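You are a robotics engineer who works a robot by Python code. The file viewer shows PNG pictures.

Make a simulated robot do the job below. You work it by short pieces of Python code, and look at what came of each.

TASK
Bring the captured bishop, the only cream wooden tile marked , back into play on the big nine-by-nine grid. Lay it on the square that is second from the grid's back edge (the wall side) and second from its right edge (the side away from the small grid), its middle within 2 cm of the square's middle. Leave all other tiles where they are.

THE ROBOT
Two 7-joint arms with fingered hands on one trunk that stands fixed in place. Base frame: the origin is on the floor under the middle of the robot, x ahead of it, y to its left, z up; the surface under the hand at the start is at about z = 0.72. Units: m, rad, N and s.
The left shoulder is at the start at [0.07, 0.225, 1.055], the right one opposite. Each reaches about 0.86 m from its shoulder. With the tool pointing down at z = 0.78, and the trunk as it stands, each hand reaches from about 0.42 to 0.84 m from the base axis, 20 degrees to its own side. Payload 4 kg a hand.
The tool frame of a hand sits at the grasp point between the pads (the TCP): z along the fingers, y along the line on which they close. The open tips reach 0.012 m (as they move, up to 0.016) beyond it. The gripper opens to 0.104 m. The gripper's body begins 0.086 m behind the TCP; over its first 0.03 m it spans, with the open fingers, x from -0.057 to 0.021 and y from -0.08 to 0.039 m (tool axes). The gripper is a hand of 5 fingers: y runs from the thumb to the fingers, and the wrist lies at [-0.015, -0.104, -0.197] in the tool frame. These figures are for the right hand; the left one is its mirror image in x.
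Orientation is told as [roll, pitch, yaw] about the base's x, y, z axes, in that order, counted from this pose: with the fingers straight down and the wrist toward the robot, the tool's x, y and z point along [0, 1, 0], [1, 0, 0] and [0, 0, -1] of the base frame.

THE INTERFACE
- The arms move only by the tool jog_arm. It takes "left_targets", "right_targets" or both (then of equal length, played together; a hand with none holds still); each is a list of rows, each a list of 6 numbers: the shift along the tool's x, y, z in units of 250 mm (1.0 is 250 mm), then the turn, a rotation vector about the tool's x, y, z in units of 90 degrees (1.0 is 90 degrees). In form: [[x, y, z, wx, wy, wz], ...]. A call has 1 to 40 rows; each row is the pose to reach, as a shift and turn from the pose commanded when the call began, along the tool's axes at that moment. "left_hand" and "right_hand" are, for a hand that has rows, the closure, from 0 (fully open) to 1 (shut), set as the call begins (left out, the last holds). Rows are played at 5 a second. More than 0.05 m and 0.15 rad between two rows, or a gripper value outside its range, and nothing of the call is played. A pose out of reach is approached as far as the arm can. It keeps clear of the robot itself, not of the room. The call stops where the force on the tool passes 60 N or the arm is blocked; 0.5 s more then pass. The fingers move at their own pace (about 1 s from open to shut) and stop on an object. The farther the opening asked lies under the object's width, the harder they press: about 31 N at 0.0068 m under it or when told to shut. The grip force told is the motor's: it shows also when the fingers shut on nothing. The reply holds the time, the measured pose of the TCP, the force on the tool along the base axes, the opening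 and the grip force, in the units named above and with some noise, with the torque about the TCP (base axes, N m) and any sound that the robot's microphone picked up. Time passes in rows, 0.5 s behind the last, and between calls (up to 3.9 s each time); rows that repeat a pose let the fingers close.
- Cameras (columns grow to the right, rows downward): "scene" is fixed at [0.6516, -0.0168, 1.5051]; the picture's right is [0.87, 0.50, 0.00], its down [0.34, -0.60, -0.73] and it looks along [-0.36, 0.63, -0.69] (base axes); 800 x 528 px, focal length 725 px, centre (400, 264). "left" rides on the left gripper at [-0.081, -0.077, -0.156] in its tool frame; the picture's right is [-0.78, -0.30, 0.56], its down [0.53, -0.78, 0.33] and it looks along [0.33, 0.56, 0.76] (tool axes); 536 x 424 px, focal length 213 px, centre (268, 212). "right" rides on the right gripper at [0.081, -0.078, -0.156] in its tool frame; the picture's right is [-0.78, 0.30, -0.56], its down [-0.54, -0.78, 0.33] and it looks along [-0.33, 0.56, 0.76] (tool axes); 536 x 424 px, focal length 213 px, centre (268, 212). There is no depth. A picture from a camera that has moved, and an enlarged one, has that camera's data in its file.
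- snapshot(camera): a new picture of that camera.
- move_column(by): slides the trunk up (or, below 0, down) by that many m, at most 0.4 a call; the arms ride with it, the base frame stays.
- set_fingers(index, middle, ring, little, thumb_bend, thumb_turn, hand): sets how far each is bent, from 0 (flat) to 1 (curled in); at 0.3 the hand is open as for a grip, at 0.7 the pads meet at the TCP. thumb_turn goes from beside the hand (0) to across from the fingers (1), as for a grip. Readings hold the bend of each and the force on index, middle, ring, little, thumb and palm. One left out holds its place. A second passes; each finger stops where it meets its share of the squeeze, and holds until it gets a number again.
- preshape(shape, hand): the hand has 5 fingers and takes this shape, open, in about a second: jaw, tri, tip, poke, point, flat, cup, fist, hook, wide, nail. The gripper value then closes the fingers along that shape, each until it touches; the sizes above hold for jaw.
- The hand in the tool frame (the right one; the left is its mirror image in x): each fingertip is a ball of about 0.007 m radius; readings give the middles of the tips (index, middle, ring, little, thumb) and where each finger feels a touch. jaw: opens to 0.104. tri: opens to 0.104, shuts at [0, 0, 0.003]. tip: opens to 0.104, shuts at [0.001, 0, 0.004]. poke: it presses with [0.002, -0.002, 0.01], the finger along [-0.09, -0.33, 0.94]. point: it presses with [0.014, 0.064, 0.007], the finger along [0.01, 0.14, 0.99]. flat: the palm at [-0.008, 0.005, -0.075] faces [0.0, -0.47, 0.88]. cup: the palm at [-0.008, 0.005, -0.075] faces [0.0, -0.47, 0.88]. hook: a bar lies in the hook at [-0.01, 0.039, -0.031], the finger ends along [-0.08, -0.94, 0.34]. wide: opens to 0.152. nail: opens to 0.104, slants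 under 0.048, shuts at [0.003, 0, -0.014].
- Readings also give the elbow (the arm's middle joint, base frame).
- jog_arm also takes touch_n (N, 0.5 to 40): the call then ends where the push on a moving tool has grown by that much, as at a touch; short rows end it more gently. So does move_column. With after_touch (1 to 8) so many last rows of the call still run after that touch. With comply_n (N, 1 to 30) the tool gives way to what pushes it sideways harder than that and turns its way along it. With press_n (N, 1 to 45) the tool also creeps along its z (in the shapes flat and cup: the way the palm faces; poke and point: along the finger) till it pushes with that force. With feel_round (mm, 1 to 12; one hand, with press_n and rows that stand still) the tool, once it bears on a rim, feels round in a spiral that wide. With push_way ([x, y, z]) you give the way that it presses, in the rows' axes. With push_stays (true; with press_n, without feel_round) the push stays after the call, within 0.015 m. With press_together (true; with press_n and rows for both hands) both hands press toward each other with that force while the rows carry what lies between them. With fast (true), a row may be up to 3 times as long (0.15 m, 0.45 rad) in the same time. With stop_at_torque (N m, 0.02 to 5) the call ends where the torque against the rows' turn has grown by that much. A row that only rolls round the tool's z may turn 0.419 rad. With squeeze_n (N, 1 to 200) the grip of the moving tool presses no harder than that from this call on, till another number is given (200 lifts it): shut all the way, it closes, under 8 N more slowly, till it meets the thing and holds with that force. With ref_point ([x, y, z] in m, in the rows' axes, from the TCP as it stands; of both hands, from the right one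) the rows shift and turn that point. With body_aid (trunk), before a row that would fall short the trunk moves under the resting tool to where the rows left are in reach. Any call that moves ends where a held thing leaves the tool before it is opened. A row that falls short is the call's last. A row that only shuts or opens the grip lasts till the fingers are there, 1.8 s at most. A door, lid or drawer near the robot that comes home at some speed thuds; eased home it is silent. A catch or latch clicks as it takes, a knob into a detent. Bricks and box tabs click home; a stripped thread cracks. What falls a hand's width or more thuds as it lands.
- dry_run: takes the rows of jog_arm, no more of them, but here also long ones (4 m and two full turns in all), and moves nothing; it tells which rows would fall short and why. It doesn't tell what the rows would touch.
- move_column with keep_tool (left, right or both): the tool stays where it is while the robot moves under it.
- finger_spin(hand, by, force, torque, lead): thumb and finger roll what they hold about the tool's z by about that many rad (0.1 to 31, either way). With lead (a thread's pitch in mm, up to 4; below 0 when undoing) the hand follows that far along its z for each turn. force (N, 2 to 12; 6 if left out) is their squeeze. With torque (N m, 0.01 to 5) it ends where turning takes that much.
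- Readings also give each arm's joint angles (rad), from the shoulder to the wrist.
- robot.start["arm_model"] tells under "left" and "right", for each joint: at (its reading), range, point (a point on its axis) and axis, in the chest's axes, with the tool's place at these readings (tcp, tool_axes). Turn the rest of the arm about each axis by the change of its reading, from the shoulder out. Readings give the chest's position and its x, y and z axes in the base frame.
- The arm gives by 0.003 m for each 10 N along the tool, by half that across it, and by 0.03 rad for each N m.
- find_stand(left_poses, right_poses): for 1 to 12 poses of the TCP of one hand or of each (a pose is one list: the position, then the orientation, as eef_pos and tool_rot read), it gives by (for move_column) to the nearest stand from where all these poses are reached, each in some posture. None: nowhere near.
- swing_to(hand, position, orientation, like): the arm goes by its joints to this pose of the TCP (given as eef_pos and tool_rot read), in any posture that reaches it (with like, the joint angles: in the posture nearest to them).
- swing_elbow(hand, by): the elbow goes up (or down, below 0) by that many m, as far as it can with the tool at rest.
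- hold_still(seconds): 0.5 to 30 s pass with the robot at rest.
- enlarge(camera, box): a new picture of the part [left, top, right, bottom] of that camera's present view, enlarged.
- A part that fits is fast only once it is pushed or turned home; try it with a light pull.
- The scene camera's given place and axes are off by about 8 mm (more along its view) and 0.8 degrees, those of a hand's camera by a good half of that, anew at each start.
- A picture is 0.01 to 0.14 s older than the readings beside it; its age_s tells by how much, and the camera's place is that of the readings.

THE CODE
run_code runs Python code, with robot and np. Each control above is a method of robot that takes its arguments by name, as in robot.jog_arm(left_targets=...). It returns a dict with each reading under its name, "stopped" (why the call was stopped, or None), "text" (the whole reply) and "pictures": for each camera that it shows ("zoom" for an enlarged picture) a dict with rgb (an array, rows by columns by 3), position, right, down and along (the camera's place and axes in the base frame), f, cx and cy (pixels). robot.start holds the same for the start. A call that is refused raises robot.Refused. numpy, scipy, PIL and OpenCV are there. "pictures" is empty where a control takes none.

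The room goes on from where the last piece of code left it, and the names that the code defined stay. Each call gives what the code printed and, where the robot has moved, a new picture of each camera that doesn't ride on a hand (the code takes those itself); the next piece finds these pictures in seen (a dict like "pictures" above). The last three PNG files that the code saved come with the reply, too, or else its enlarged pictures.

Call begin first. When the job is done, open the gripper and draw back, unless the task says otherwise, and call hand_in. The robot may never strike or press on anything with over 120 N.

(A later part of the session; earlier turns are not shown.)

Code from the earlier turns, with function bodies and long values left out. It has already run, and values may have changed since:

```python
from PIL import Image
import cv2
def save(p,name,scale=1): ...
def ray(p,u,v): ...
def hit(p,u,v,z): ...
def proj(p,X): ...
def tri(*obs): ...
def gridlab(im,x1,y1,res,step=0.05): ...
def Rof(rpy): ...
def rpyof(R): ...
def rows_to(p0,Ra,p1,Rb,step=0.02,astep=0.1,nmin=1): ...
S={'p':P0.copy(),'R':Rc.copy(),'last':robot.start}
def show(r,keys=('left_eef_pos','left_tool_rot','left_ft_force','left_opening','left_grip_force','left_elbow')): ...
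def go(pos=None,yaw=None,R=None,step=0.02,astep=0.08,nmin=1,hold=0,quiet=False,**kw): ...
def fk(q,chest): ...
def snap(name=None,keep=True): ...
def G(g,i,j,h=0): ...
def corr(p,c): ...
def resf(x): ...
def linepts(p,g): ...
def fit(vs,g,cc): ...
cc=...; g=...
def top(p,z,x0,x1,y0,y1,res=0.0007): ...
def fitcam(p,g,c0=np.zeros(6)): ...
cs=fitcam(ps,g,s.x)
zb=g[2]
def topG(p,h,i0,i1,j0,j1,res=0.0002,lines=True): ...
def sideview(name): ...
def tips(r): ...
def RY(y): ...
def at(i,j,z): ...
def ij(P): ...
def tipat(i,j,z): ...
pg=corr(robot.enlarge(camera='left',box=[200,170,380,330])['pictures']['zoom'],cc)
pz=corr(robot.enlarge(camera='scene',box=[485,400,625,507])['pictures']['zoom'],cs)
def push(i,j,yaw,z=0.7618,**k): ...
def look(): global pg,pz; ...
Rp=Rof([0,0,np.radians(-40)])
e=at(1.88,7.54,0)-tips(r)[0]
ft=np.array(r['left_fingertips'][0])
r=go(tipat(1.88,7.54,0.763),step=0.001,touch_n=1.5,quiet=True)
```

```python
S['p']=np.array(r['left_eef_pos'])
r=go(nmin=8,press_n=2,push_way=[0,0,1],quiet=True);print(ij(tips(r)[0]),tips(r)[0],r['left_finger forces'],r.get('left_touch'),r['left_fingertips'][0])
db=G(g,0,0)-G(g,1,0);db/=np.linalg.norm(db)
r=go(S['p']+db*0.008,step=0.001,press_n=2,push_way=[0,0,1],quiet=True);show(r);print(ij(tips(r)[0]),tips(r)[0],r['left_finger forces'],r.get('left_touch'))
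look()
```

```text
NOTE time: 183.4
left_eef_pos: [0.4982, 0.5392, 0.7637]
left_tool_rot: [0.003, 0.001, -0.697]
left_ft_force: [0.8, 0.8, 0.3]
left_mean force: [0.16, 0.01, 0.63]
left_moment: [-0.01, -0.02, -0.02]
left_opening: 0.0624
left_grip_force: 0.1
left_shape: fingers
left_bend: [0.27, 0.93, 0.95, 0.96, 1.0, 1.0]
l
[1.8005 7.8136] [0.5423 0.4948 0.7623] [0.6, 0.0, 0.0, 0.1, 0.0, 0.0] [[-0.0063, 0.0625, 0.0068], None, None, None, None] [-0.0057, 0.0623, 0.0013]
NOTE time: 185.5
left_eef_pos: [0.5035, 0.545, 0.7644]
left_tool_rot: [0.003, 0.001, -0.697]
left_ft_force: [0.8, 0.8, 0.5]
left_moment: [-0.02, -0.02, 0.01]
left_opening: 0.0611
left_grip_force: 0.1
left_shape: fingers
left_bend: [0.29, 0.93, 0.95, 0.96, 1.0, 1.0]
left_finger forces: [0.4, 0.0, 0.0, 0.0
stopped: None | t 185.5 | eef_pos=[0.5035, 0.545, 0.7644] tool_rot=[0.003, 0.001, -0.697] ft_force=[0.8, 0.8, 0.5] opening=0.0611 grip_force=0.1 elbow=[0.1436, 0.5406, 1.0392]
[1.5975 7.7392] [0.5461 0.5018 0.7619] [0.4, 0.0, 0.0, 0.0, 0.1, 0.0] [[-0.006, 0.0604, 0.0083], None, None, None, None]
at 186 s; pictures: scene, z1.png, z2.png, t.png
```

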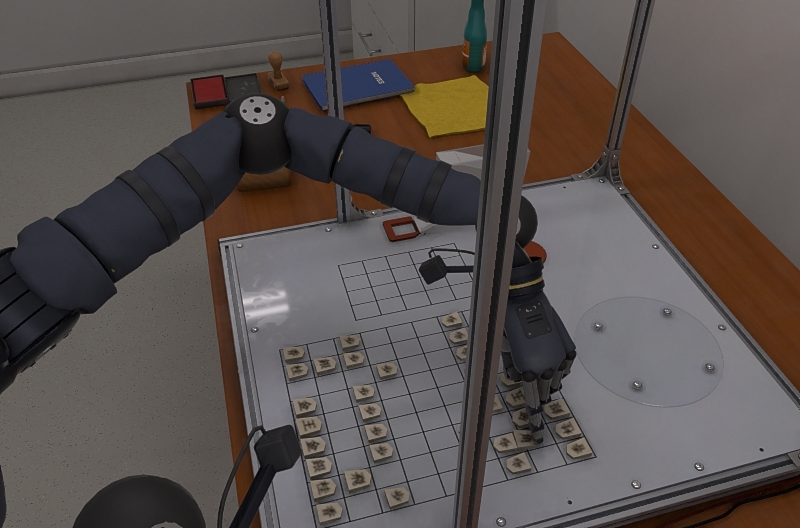

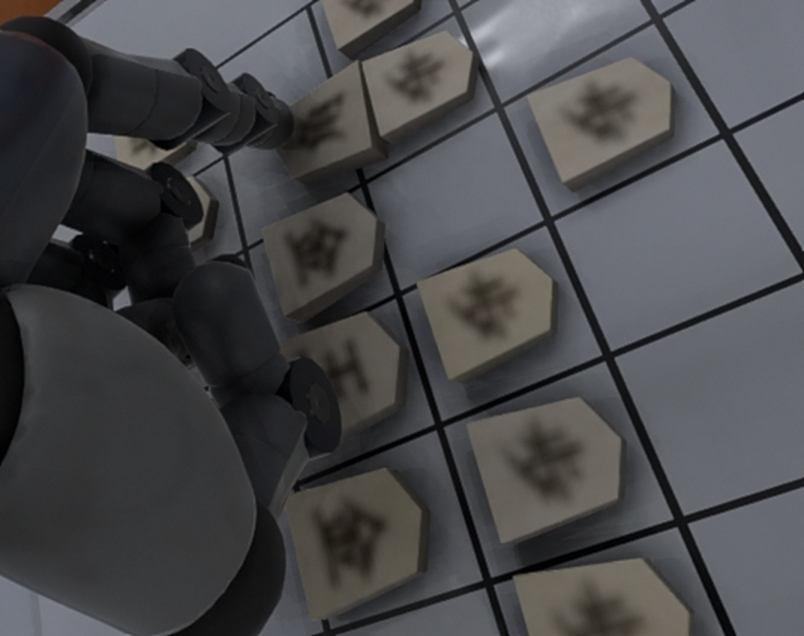

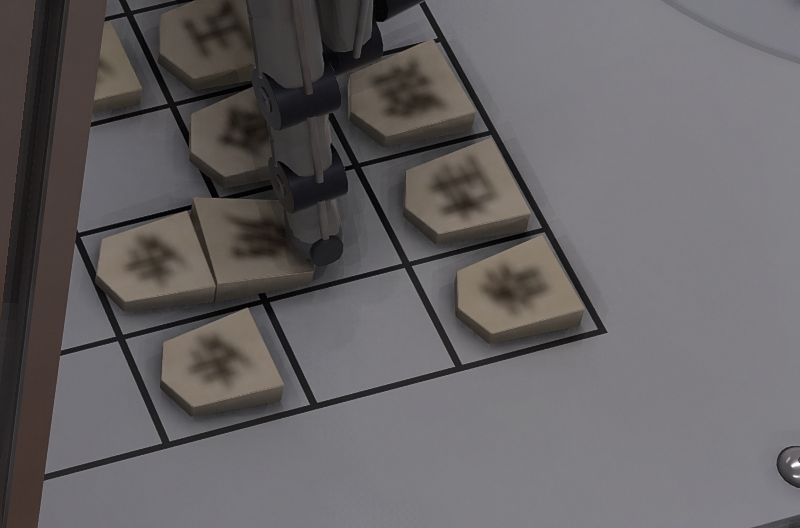

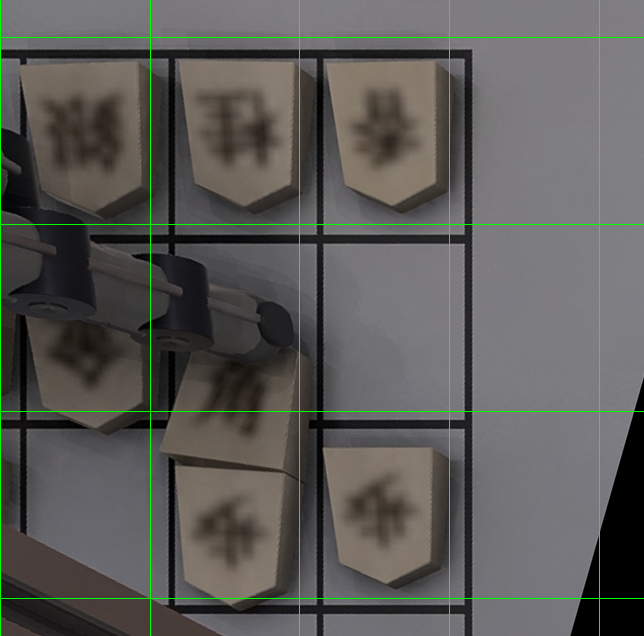

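```python
r=go(S['p']+[0,0,0.04],step=0.005)
r=go(S['p']+db*0.03+[0,0,0.01],step=0.01,hold=2)
print(r['left_fingertips'][0],r['left_bend'])
def lookz(i0=0.7,i1=3.5,j0=5.9,j1=9.1,h=0.007,res=0.000125):
    global pz
    pz=corr(robot.enlarge(camera='scene',box=[465,392,597,479])['pictures']['zoom'],cs);save(pz,'z2.png')
    im=topG(pz,h,i0,i1,j0,j1,res,lines=False)
    for i in np.arange(np.ceil(i0*5)/5,i1,0.2):
        y=int(round((i-i0)*g[4]/res));cv2.line(im,(0,y),(8,y),(255,255,0),1);cv2.putText(im,'%.1f'%i,(10,y+4),0,0.4,(255,255,0),1)
    for j in np.arange(np.ceil(j0*5)/5,j1,0.2):
        x=int(round((j-j0)*g[5]/res));cv2.line(im,(x,0),(x,8),(255,255,0),1);cv2.putText(im,'%.1f'%j,(x-10,22),0,0.4,(255,255,0),1)
    Image.fromarray(im).save('t.png')
lookz()
```

```text
stopped: None | t 187.7 | eef_pos=[0.5036, 0.5461, 0.8045] tool_rot=[0.002, 0.0, -0.696] ft_force=[-0.4, 0.6, -0.3] opening=0.0599 grip_force=0.0 elbow=[0.1347, 0.5434, 1.047]
stopped: None | t 189.0 | eef_pos=[0.5244, 0.5648, 0.8141] tool_rot=[0.003, 0.001, -0.698] ft_force=[0.1, -0.4, 0.2] opening=0.0599 grip_force=0.1 elbow=[0.1697, 0.5338, 1.0612]
[-0.006, 0.0589, 0.0031] [0.31, 0.93, 0.95, 0.96, 1.0, 1.0]
at 189 s; pictures: scene, z2.png, t.png
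```

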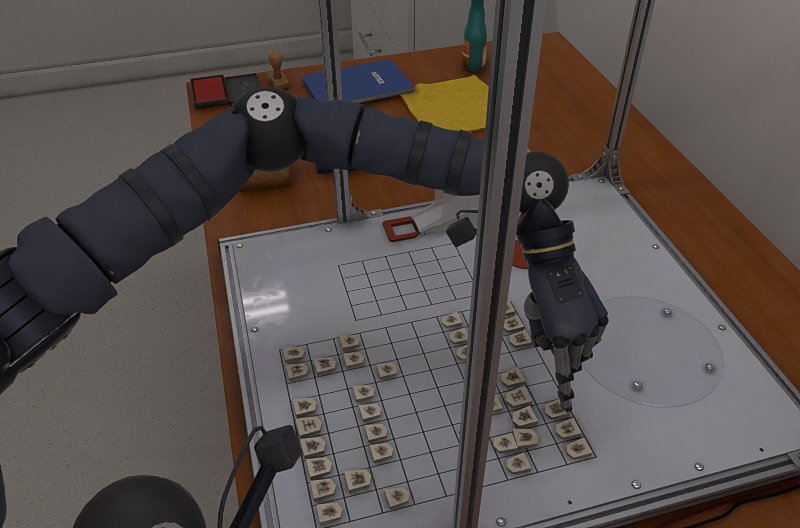

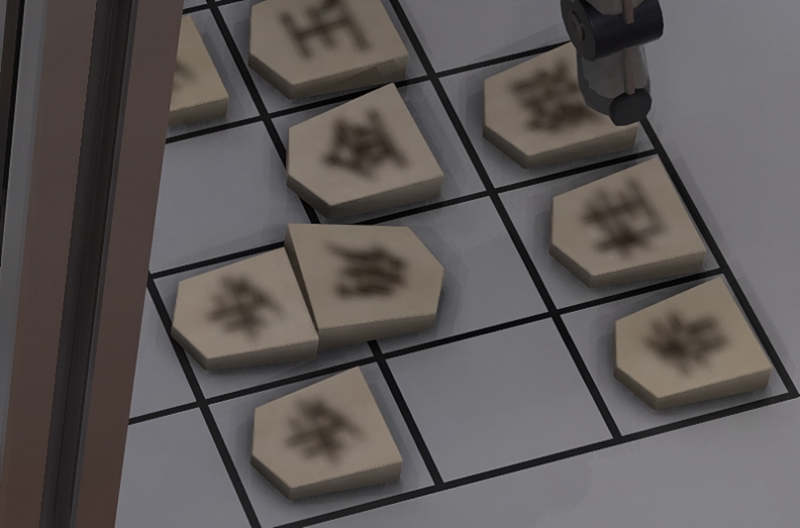

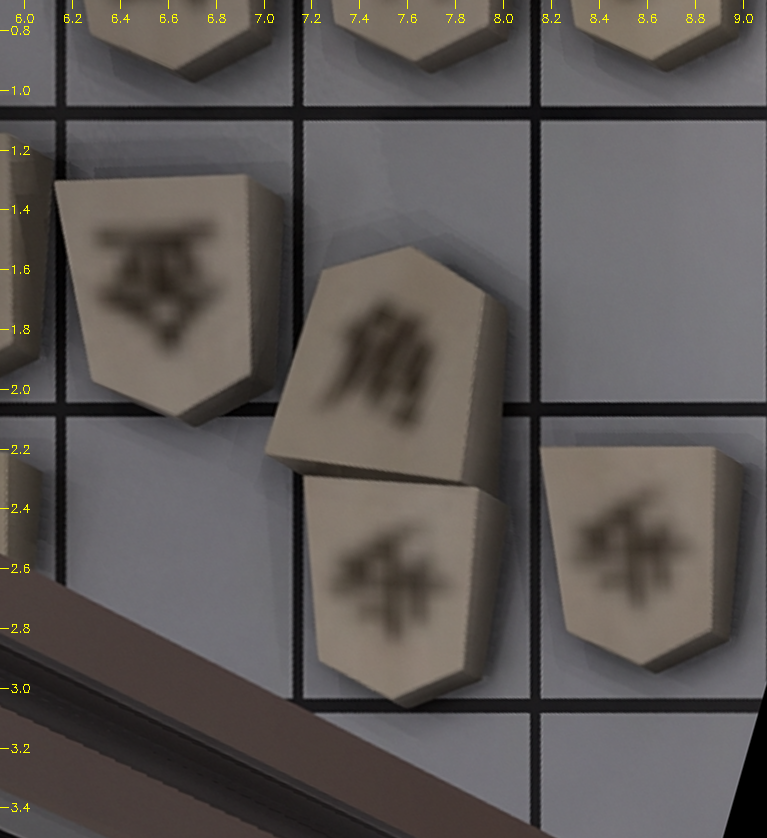

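```python
ft=np.array([-0.006,0.0585,0.003]);off=Rp@ft
def XY(X,Y,z): return tipat(-Y/37.4,X/29.9,z)
def mm(P): a=ij(P);return np.array([a[...,1]*29.9,-a[...,0]*37.4]).T.round(1)
r=go(XY(203.5,-91.5,0.80),R=Rp,step=0.01)
r=go(XY(203.5,-91.5,0.772),step=0.004,hold=2);print(mm(tips(r)[0]),tips(r)[0],r['left_fingertips'][0])
def lookh():
    global pg
    pg=corr(robot.enlarge(camera='left',box=[220,165,310,236])['pictures']['zoom'],cc);save(pg,'z1.png',1.5)
lookh();lookz()
print(proj(pg,tips(r)[0])*1.5,proj(pz,tips(r)[0]))
```

```text
stopped: None | t 190.9 | eef_pos=[0.4636, 0.5419, 0.8044] tool_rot=[0.003, 0.001, -0.698] ft_force=[0.2, 0.4, 1.3] opening=0.0599 grip_force=0.1 elbow=[0.0881, 0.5532, 0.9867]
stopped: None | t 193.1 | eef_pos=[0.4611, 0.5417, 0.7743] tool_rot=[0.003, 0.003, -0.698] ft_force=[-0.1, -0.8, -0.4] opening=0.0599 grip_force=0.1 elbow=[0.0893, 0.5568, 0.9833]
[202.3 -92.4] [0.5024 0.4993 0.771 ] [-0.006, 0.0589, 0.0031]
[366.6048 361.283 ] [234.2007 178.322 ]
at 193 s; pictures: scene, z1.png, z2.png, t.png
```

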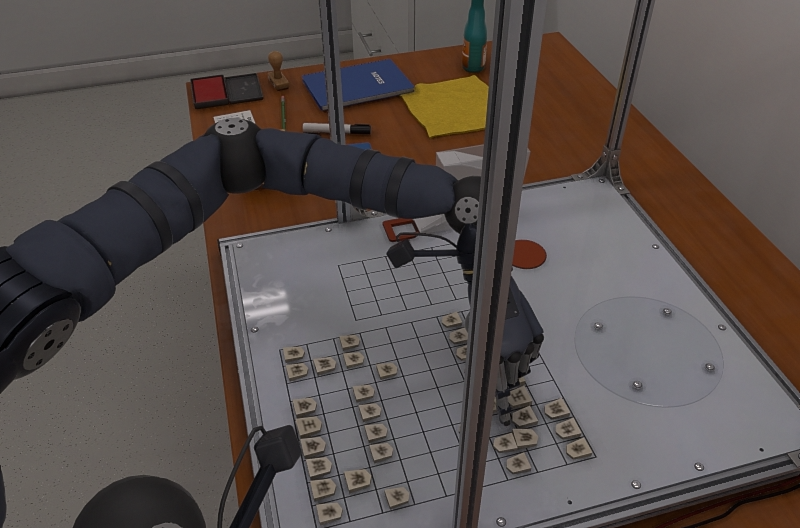

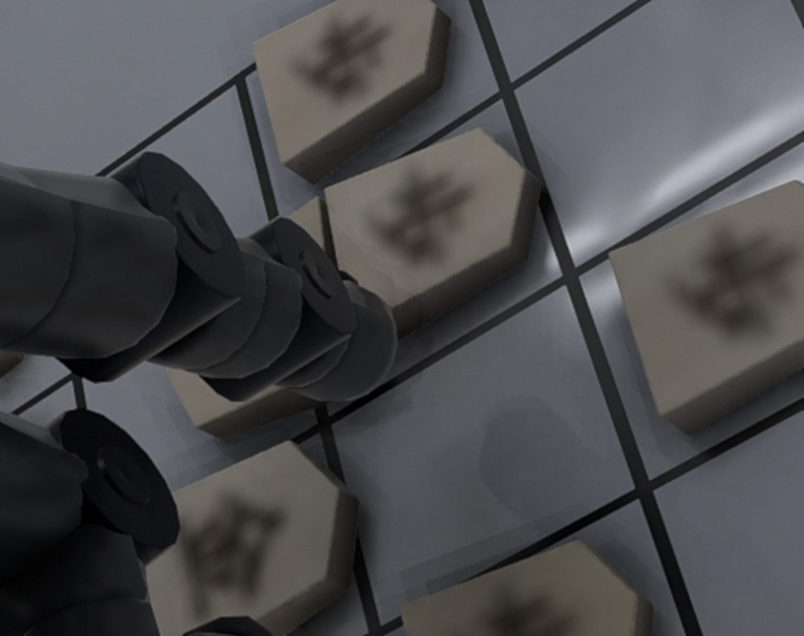

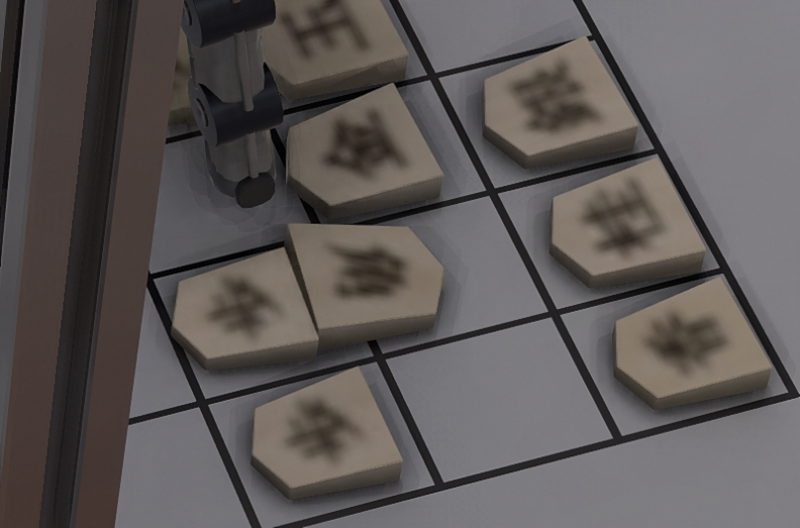

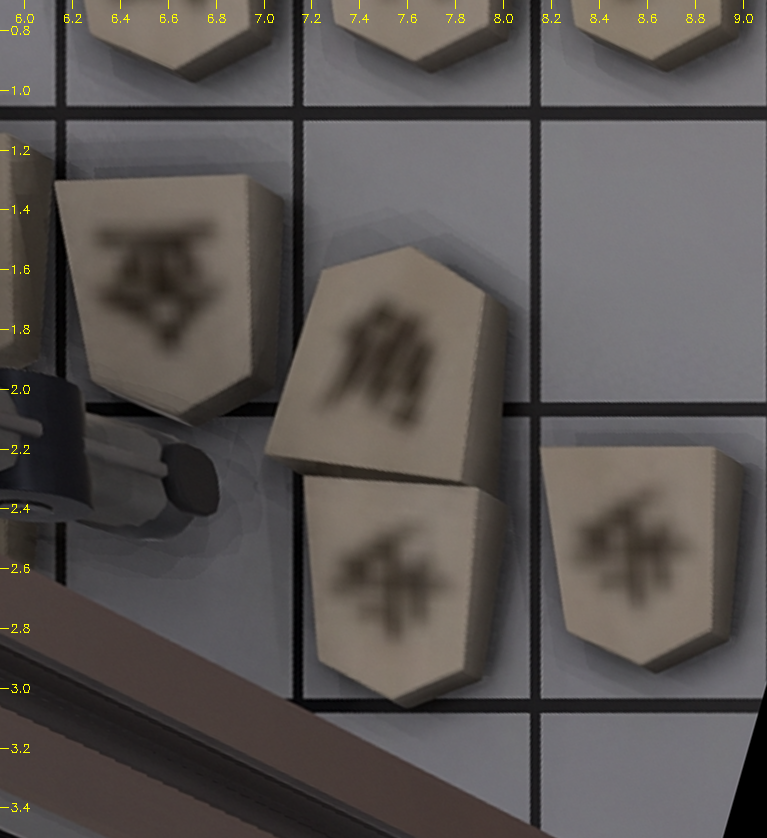

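```python
X,e=tri((pg,343/1.5,346/1.5),(pz,241,172));print(X,mm(X),e)
bias=X-tips(r)[0];print(bias)
def mv(X,Y,z=0.7620,hold=2,step=0.001):
    r=go(XY(X,Y,z),R=Rp,step=step,hold=hold,quiet=True)
    print(r['stopped'],mm(tips(r)[0]),tips(r)[0][2].round(4),r['left_fingertips'][0],r['left_finger forces'][0],r.get('left_touch'));return r
r=mv(203.5,-91.5)
lookh();lookz()
```

```text
[0.5036 0.499  0.7743] [203.3 -91.7] [np.float64(3.2038845486832456e-05), np.float64(3.203884548696557e-05)]
[ 0.0012 -0.0003  0.0033]
None [203.9 -90.9] 0.7613 [-0.006, 0.0589, 0.0031] 0.1 None
at 196 s; pictures: scene, z1.png, z2.png, t.png
```

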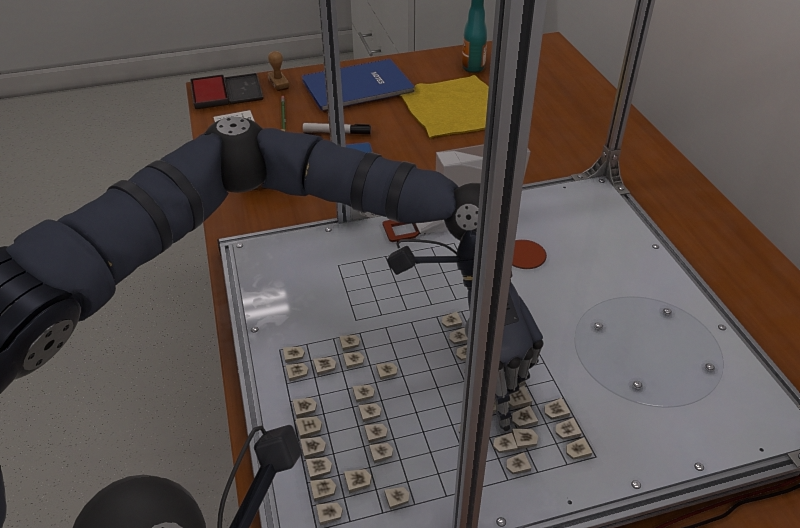

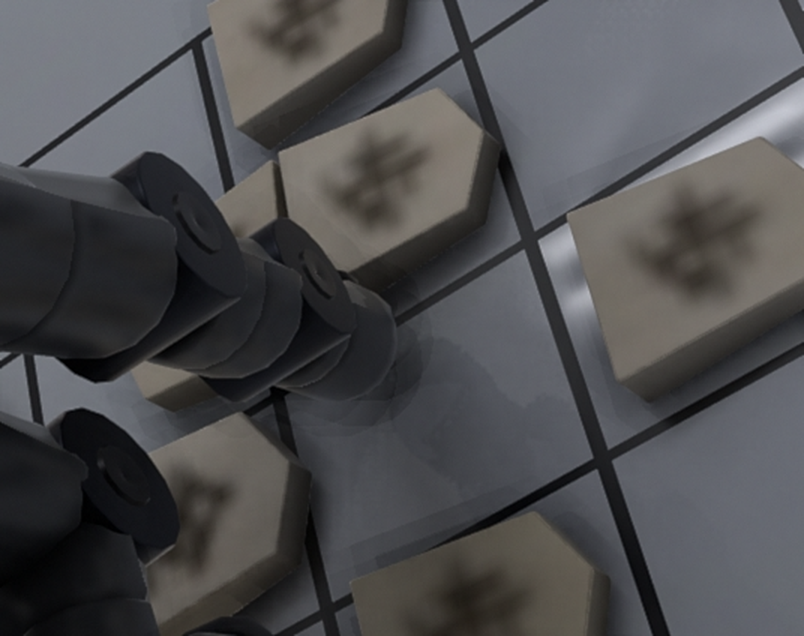

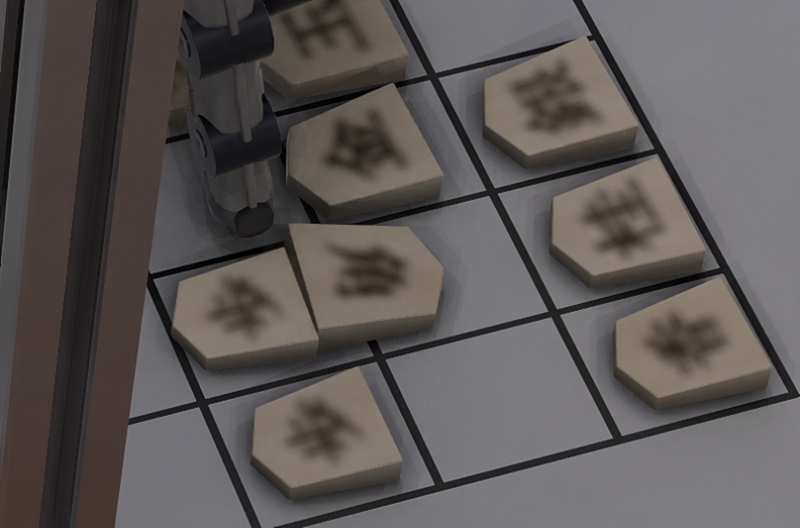

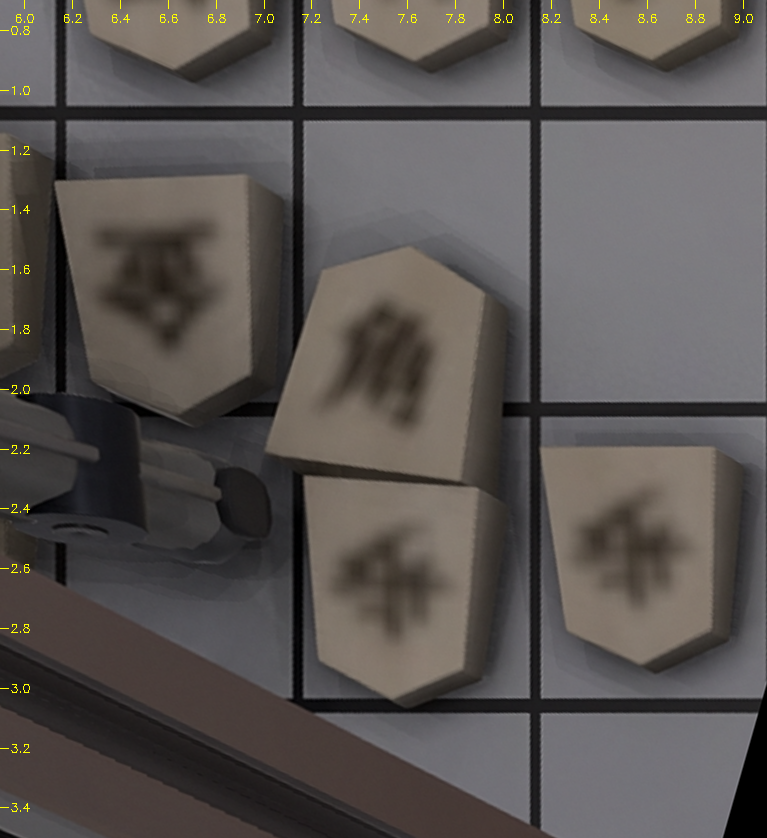

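```python
r=mv(204.3,-89.2,0.7630)
r=mv(206.8,-85.2,0.7630)
lookh();lookz()
```

```text
None [204.  -88.9] 0.7626 [-0.006, 0.0589, 0.0031] 0.0 None
None [202.8 -86.7] 0.7611 [-0.006, 0.0542, 0.0038] 0.0 None
at 199 s; pictures: scene, z1.png, z2.png, t.png
```

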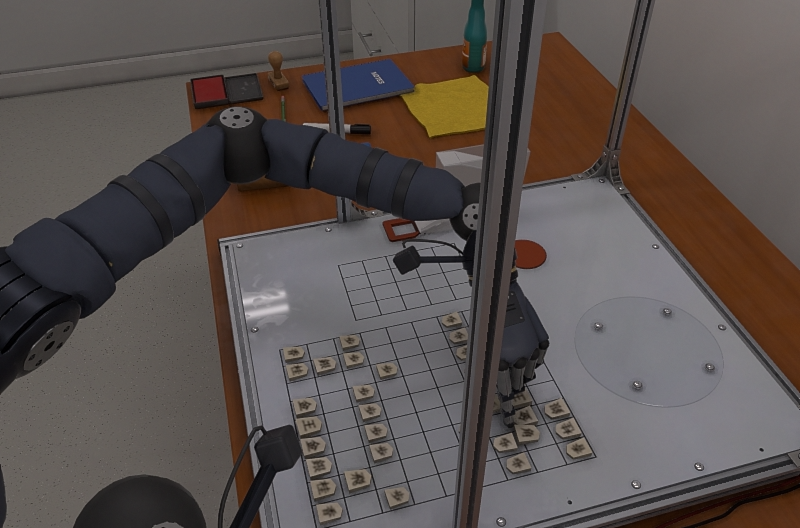

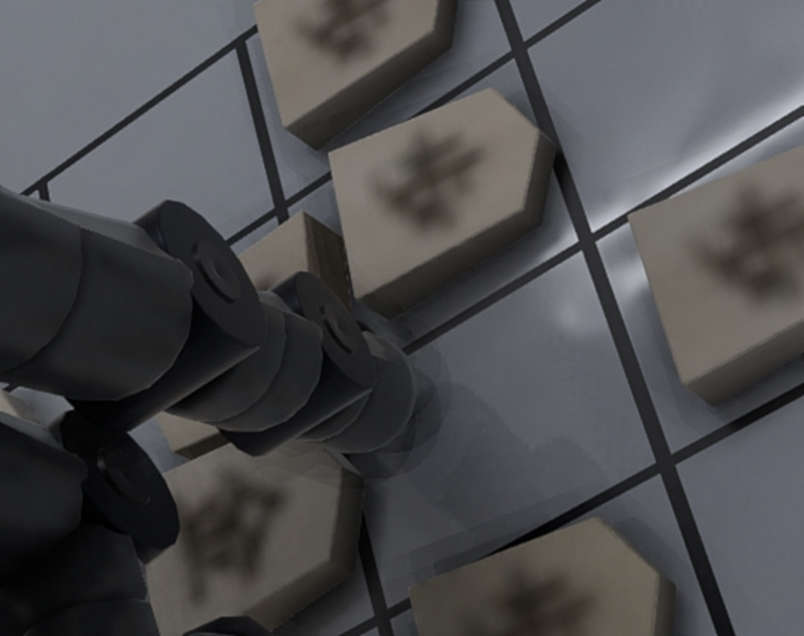

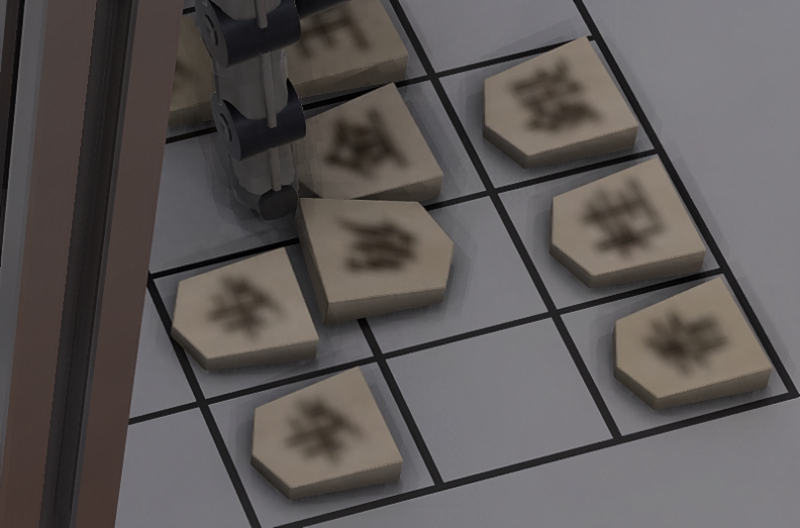

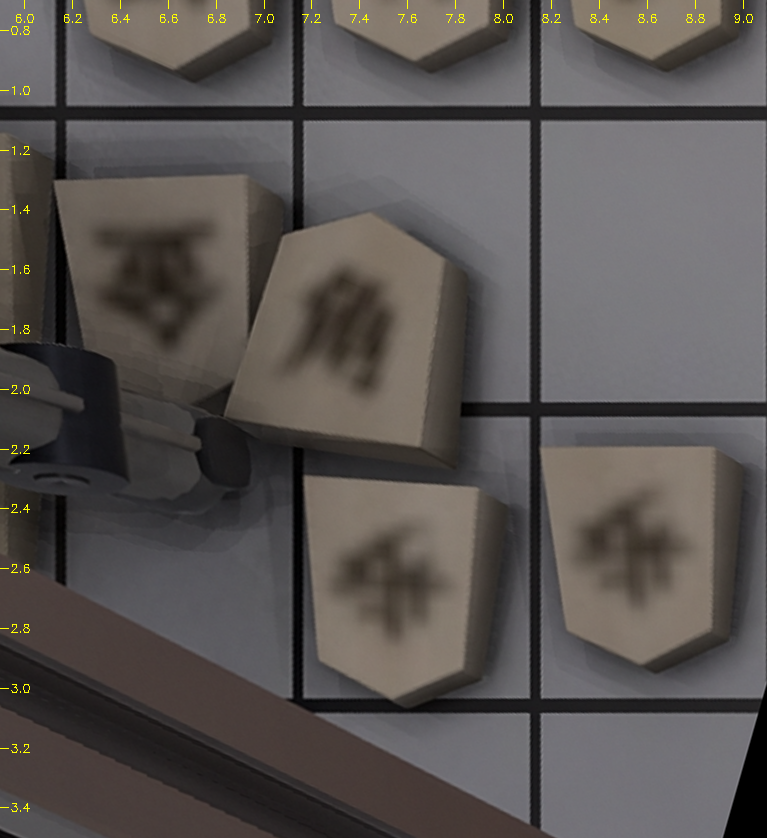

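```python
X,e=tri((pg,358/1.5,397/1.5),(pz,265,186));print(X,mm(X),e)
r=mv(205.5,-89.5,0.7640)
r=mv(205.5,-89.5,0.80,step=0.005)
print(r['left_bend'])
lookz()
pg=corr(robot.enlarge(camera='left',box=[230,175,330,254])['pictures']['zoom'],cc);save(pg,'z1.png',1.5)
for yw in (-70,-85):
    R=Rof([0,0,np.radians(yw)]);o=R@np.array([-0.006,0.055,0.004])
    P=at(2.3,6.8,0.80)-o;P2=at(2.0,7.2,0.762)-o
    rows=rows_to(S['p'],S['R'],P,R,0.02,0.1)+rows_to(S['p'],S['R'],P2,R,1,10)
    print(yw,robot.dry_run(left_targets=rows)['text'][:300])
```

```text
[0.5071 0.5064 0.7632] [200.6 -84. ] [np.float64(0.00036084312118164606), np.float64(0.0003608431211814046)]
None [202.5 -90.1] 0.7647 [-0.0059, 0.0563, 0.003] 0.1 None
None [203.6 -89.2] 0.7999 [-0.0059, 0.0563, 0.003] 0.0 None
[0.31, 0.93, 0.95, 0.96, 1.0, 1.0]
-70 every row is in reach
left fingertips at the last pose, as now bent (base frame): [[0.524, 0.501, 0.763], [0.518, 0.563, 0.813], [0.532, 0.571, 0.821], [0.542, 0.577, 0.828], [0.504, 0.557, 0.807]]
-85 left hand would fall short: row 9 (row 9: joint 1, 5 at its end (1 is at the shoulder); short by 0.043 m and 0.0 rad; another posture of the arm reaches the last pose; with body_aid the robot looks for a place from which the rows are in reach)
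left fingertips at the last pose, as now bent (base fram
at 202 s; pictures: scene, z2.png, t.png, z1.png
```

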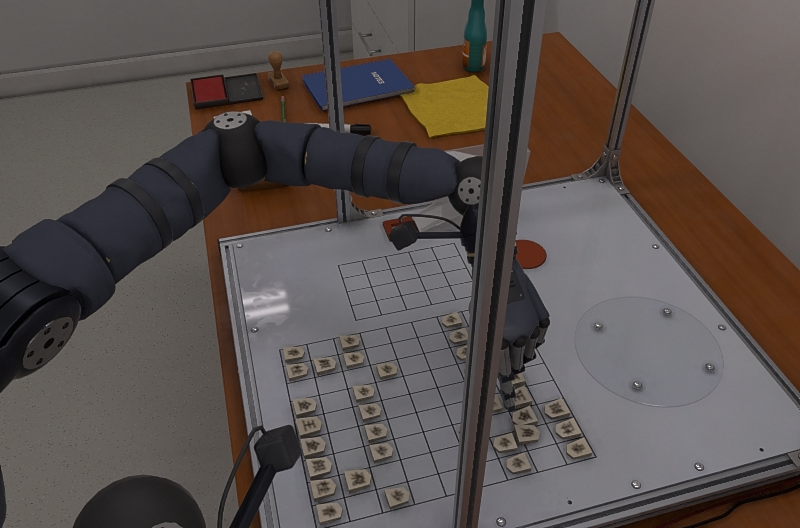

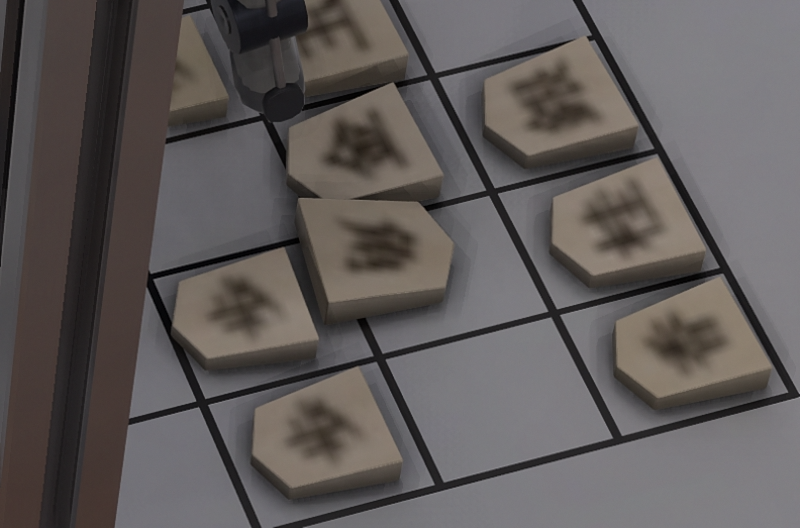

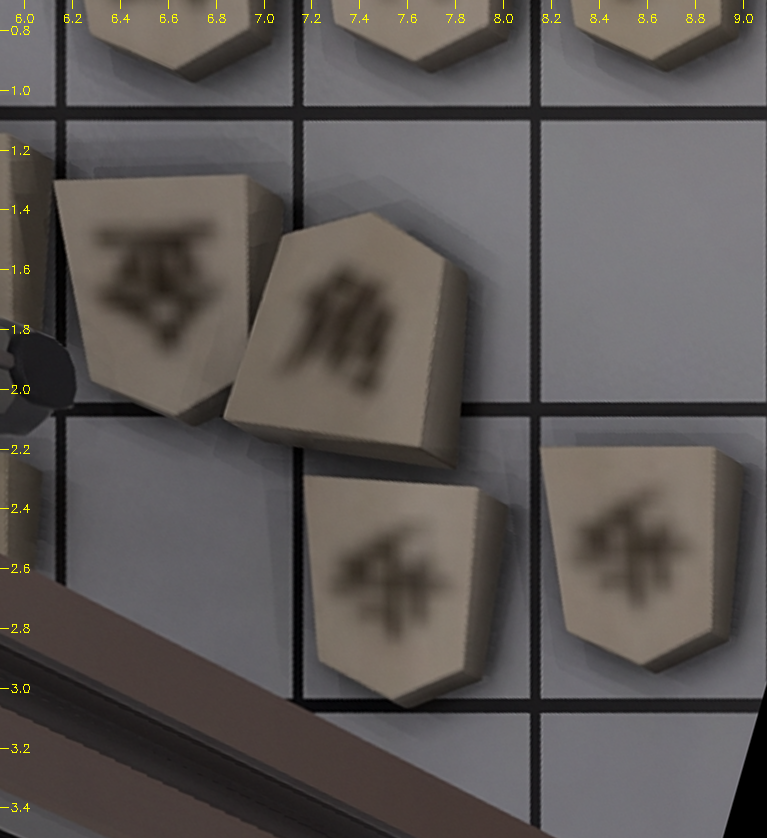

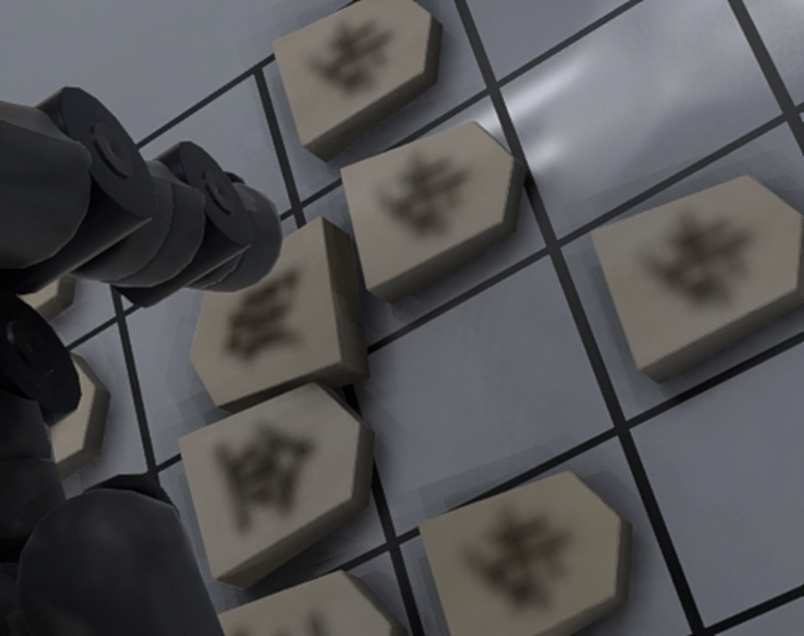

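```python
for nm,a,b in (('BL',(352,381),(298,198)),('BR',(322,218),(329,303)),('LS',(222,405),(421,202)),('tip',(190,355),(452,242)),('goldtip',(373,427),(288,177)),('PL',(367,287),(285,247))):
    X,e=tri((pg,a[0]/1.5,a[1]/1.5),(pz,*b));print(nm,mm(X),X[2].round(4),np.round(e[0],4))
print('goldsh',mm(hit(pg,318/1.5,381/1.5,zb+0.0055)))
Rp=Rof([0,0,np.radians(-68)]);ft=np.array([-0.006,0.056,0.003]);off=Rp@ft
r=go(XY(198,-90,0.80),R=Rp,step=0.008,astep=0.05)
print(fk(r['left_joint angles'],np.array(r['chest position'])).round(3),r['left_joint angles'])
r=mv(198,-90,0.772,step=0.004)
r=mv(198,-90,0.7625)
lookh();lookz()
print(proj(pg,tips(r)[0]+bias)*1.5,proj(pz,tips(r)[0]+bias))
```

```text
BL [203.  -77.9] 0.7596 0.0001
BR [229.2 -82.1] 0.7621 0.0001
LS [210.7 -54.8] 0.7593 0.0005
tip [221.4 -52.2] 0.7598 0.0
goldtip [196.2 -77.3] 0.7569 0.0005
PL [214.5 -85.6] 0.7617 0.0
goldsh [205.6 -72.8]
stopped: None | t 204.8 | eef_pos=[0.485, 0.5596, 0.8016] tool_rot=[-0.001, -0.001, -1.187] ft_force=[0.2, -0.6, 0.1] opening=0.0593 grip_force=0.0 elbow=[0.1854, 0.5245, 1.0557]
[[0.072 0.155 0.987]
 [0.071 0.225 0.987]
 [0.101 0.317 1.01 ]
 [0.187 0.527 1.055]
 [0.271 0.582 1.043]
 [0.462 0.661 0.999]
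 [0.474 0.63  0.955]
 [0.487 0.558 0.802]] [-0.906, 1.955, 0.506, 0.97, 2.674, -1.41, -1.705]
None [198.3 -90.5] 0.772 [-0.0059, 0.0563, 0.003] 0.1 None
None [197.5 -89. ] 0.7615 [-0.0059, 0.0563, 0.003] 0.0 None
[339.7866 355.465 ] [243.6442 177.3765]
at 209 s; pictures: scene, z1.png, z2.png, t.png
```

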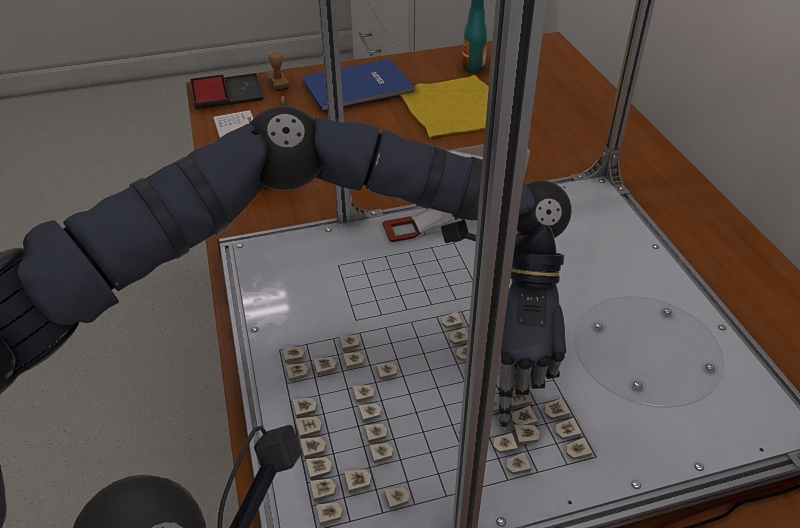

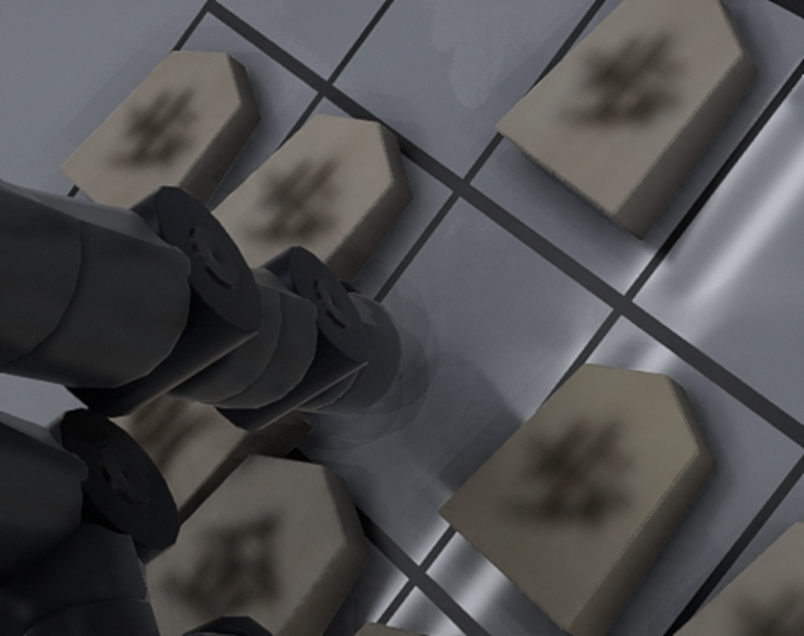

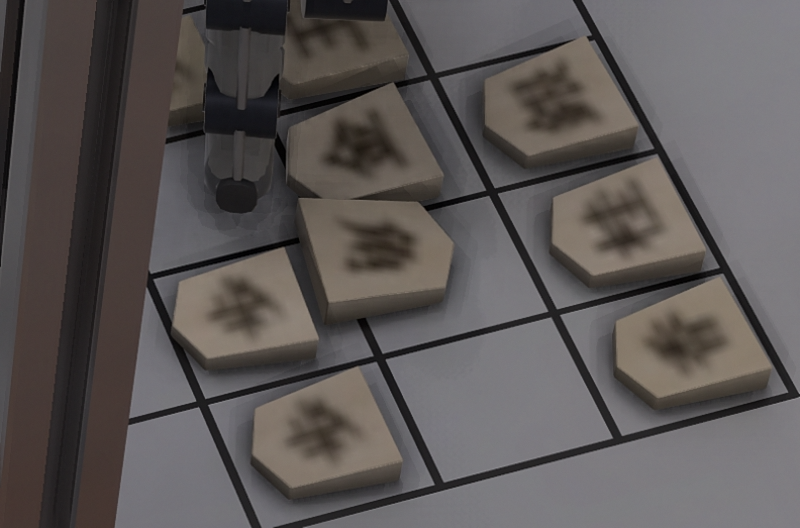

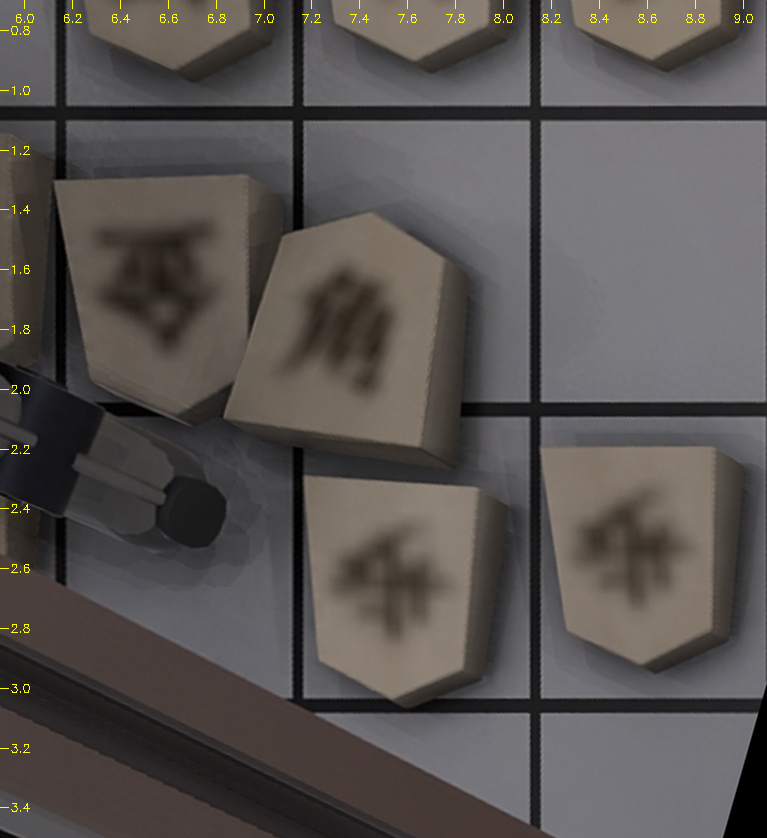

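```python
r=mv(201.0,-83.8,0.7628,hold=0)
r=mv(204.0,-81.6,0.7628)
lookh();lookz()
```

```text
None [201.4 -84. ] 0.7625 [-0.0059, 0.0563, 0.003] 0.0 None
None [205.5 -82. ] 0.7615 [-0.0059, 0.0563, 0.003] 0.0 None
at 212 s; pictures: scene, z1.png, z2.png, t.png
```

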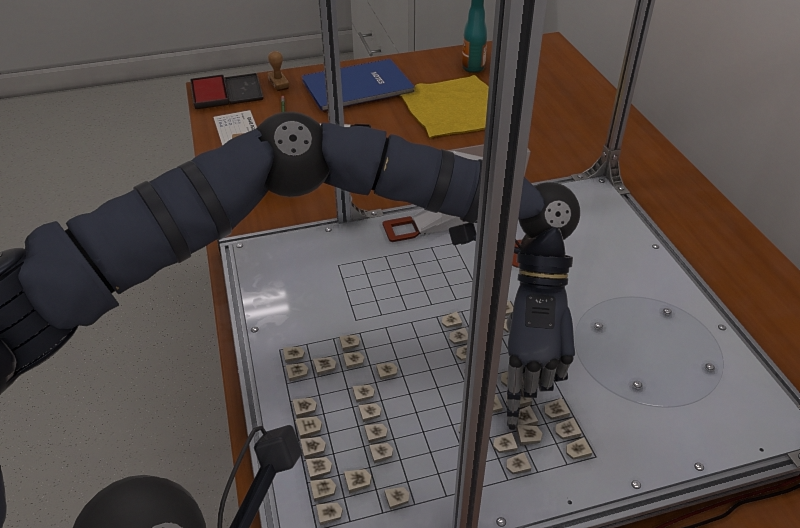

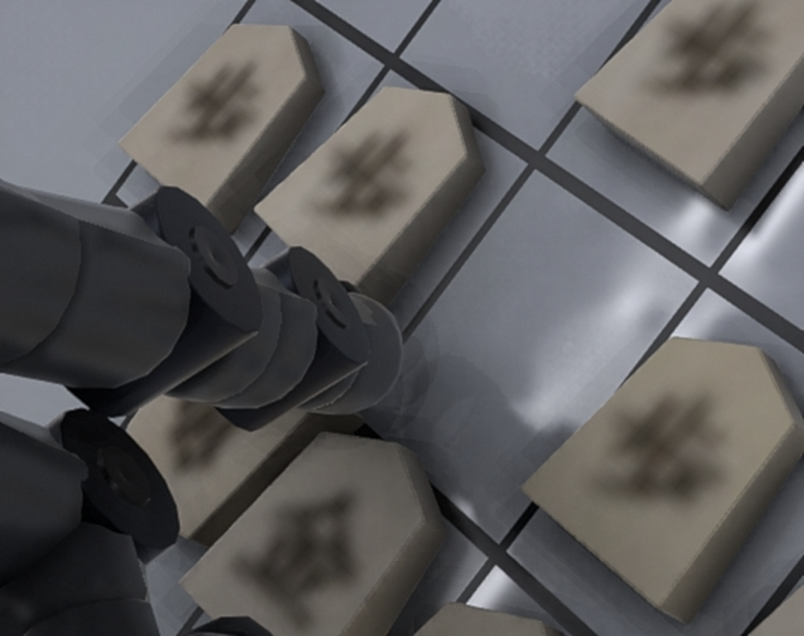

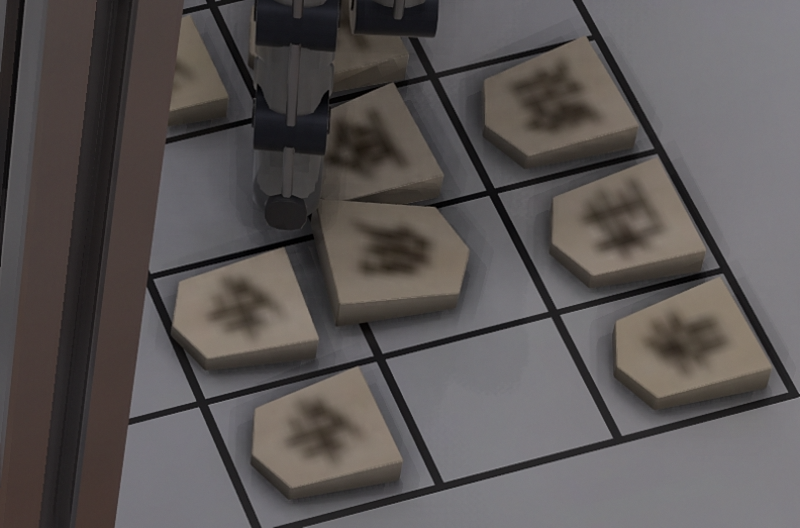

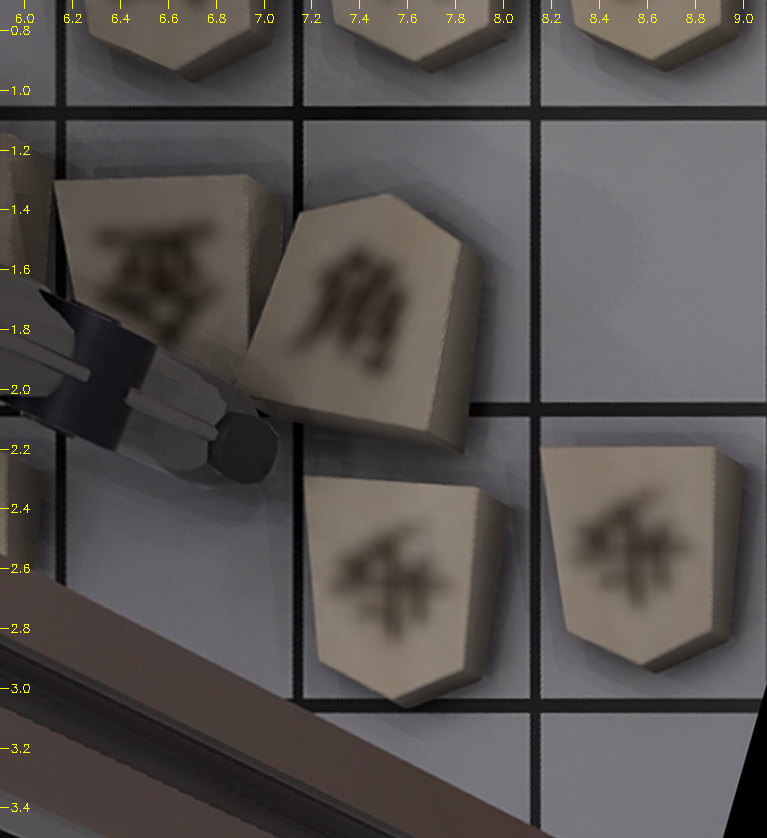

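```python
r=mv(208.5,-80.6,0.7637)
lookz()
r=mv(213.0,-79.6,0.7640)
lookh();lookz()
```

```text
None [208.2 -81.6] 0.7631 [-0.0059, 0.0563, 0.003] 0.0 None
None [213.7 -79.8] 0.7639 [-0.0059, 0.0563, 0.003] 0.0 None
at 216 s; pictures: scene, z1.png, z2.png, t.png
```

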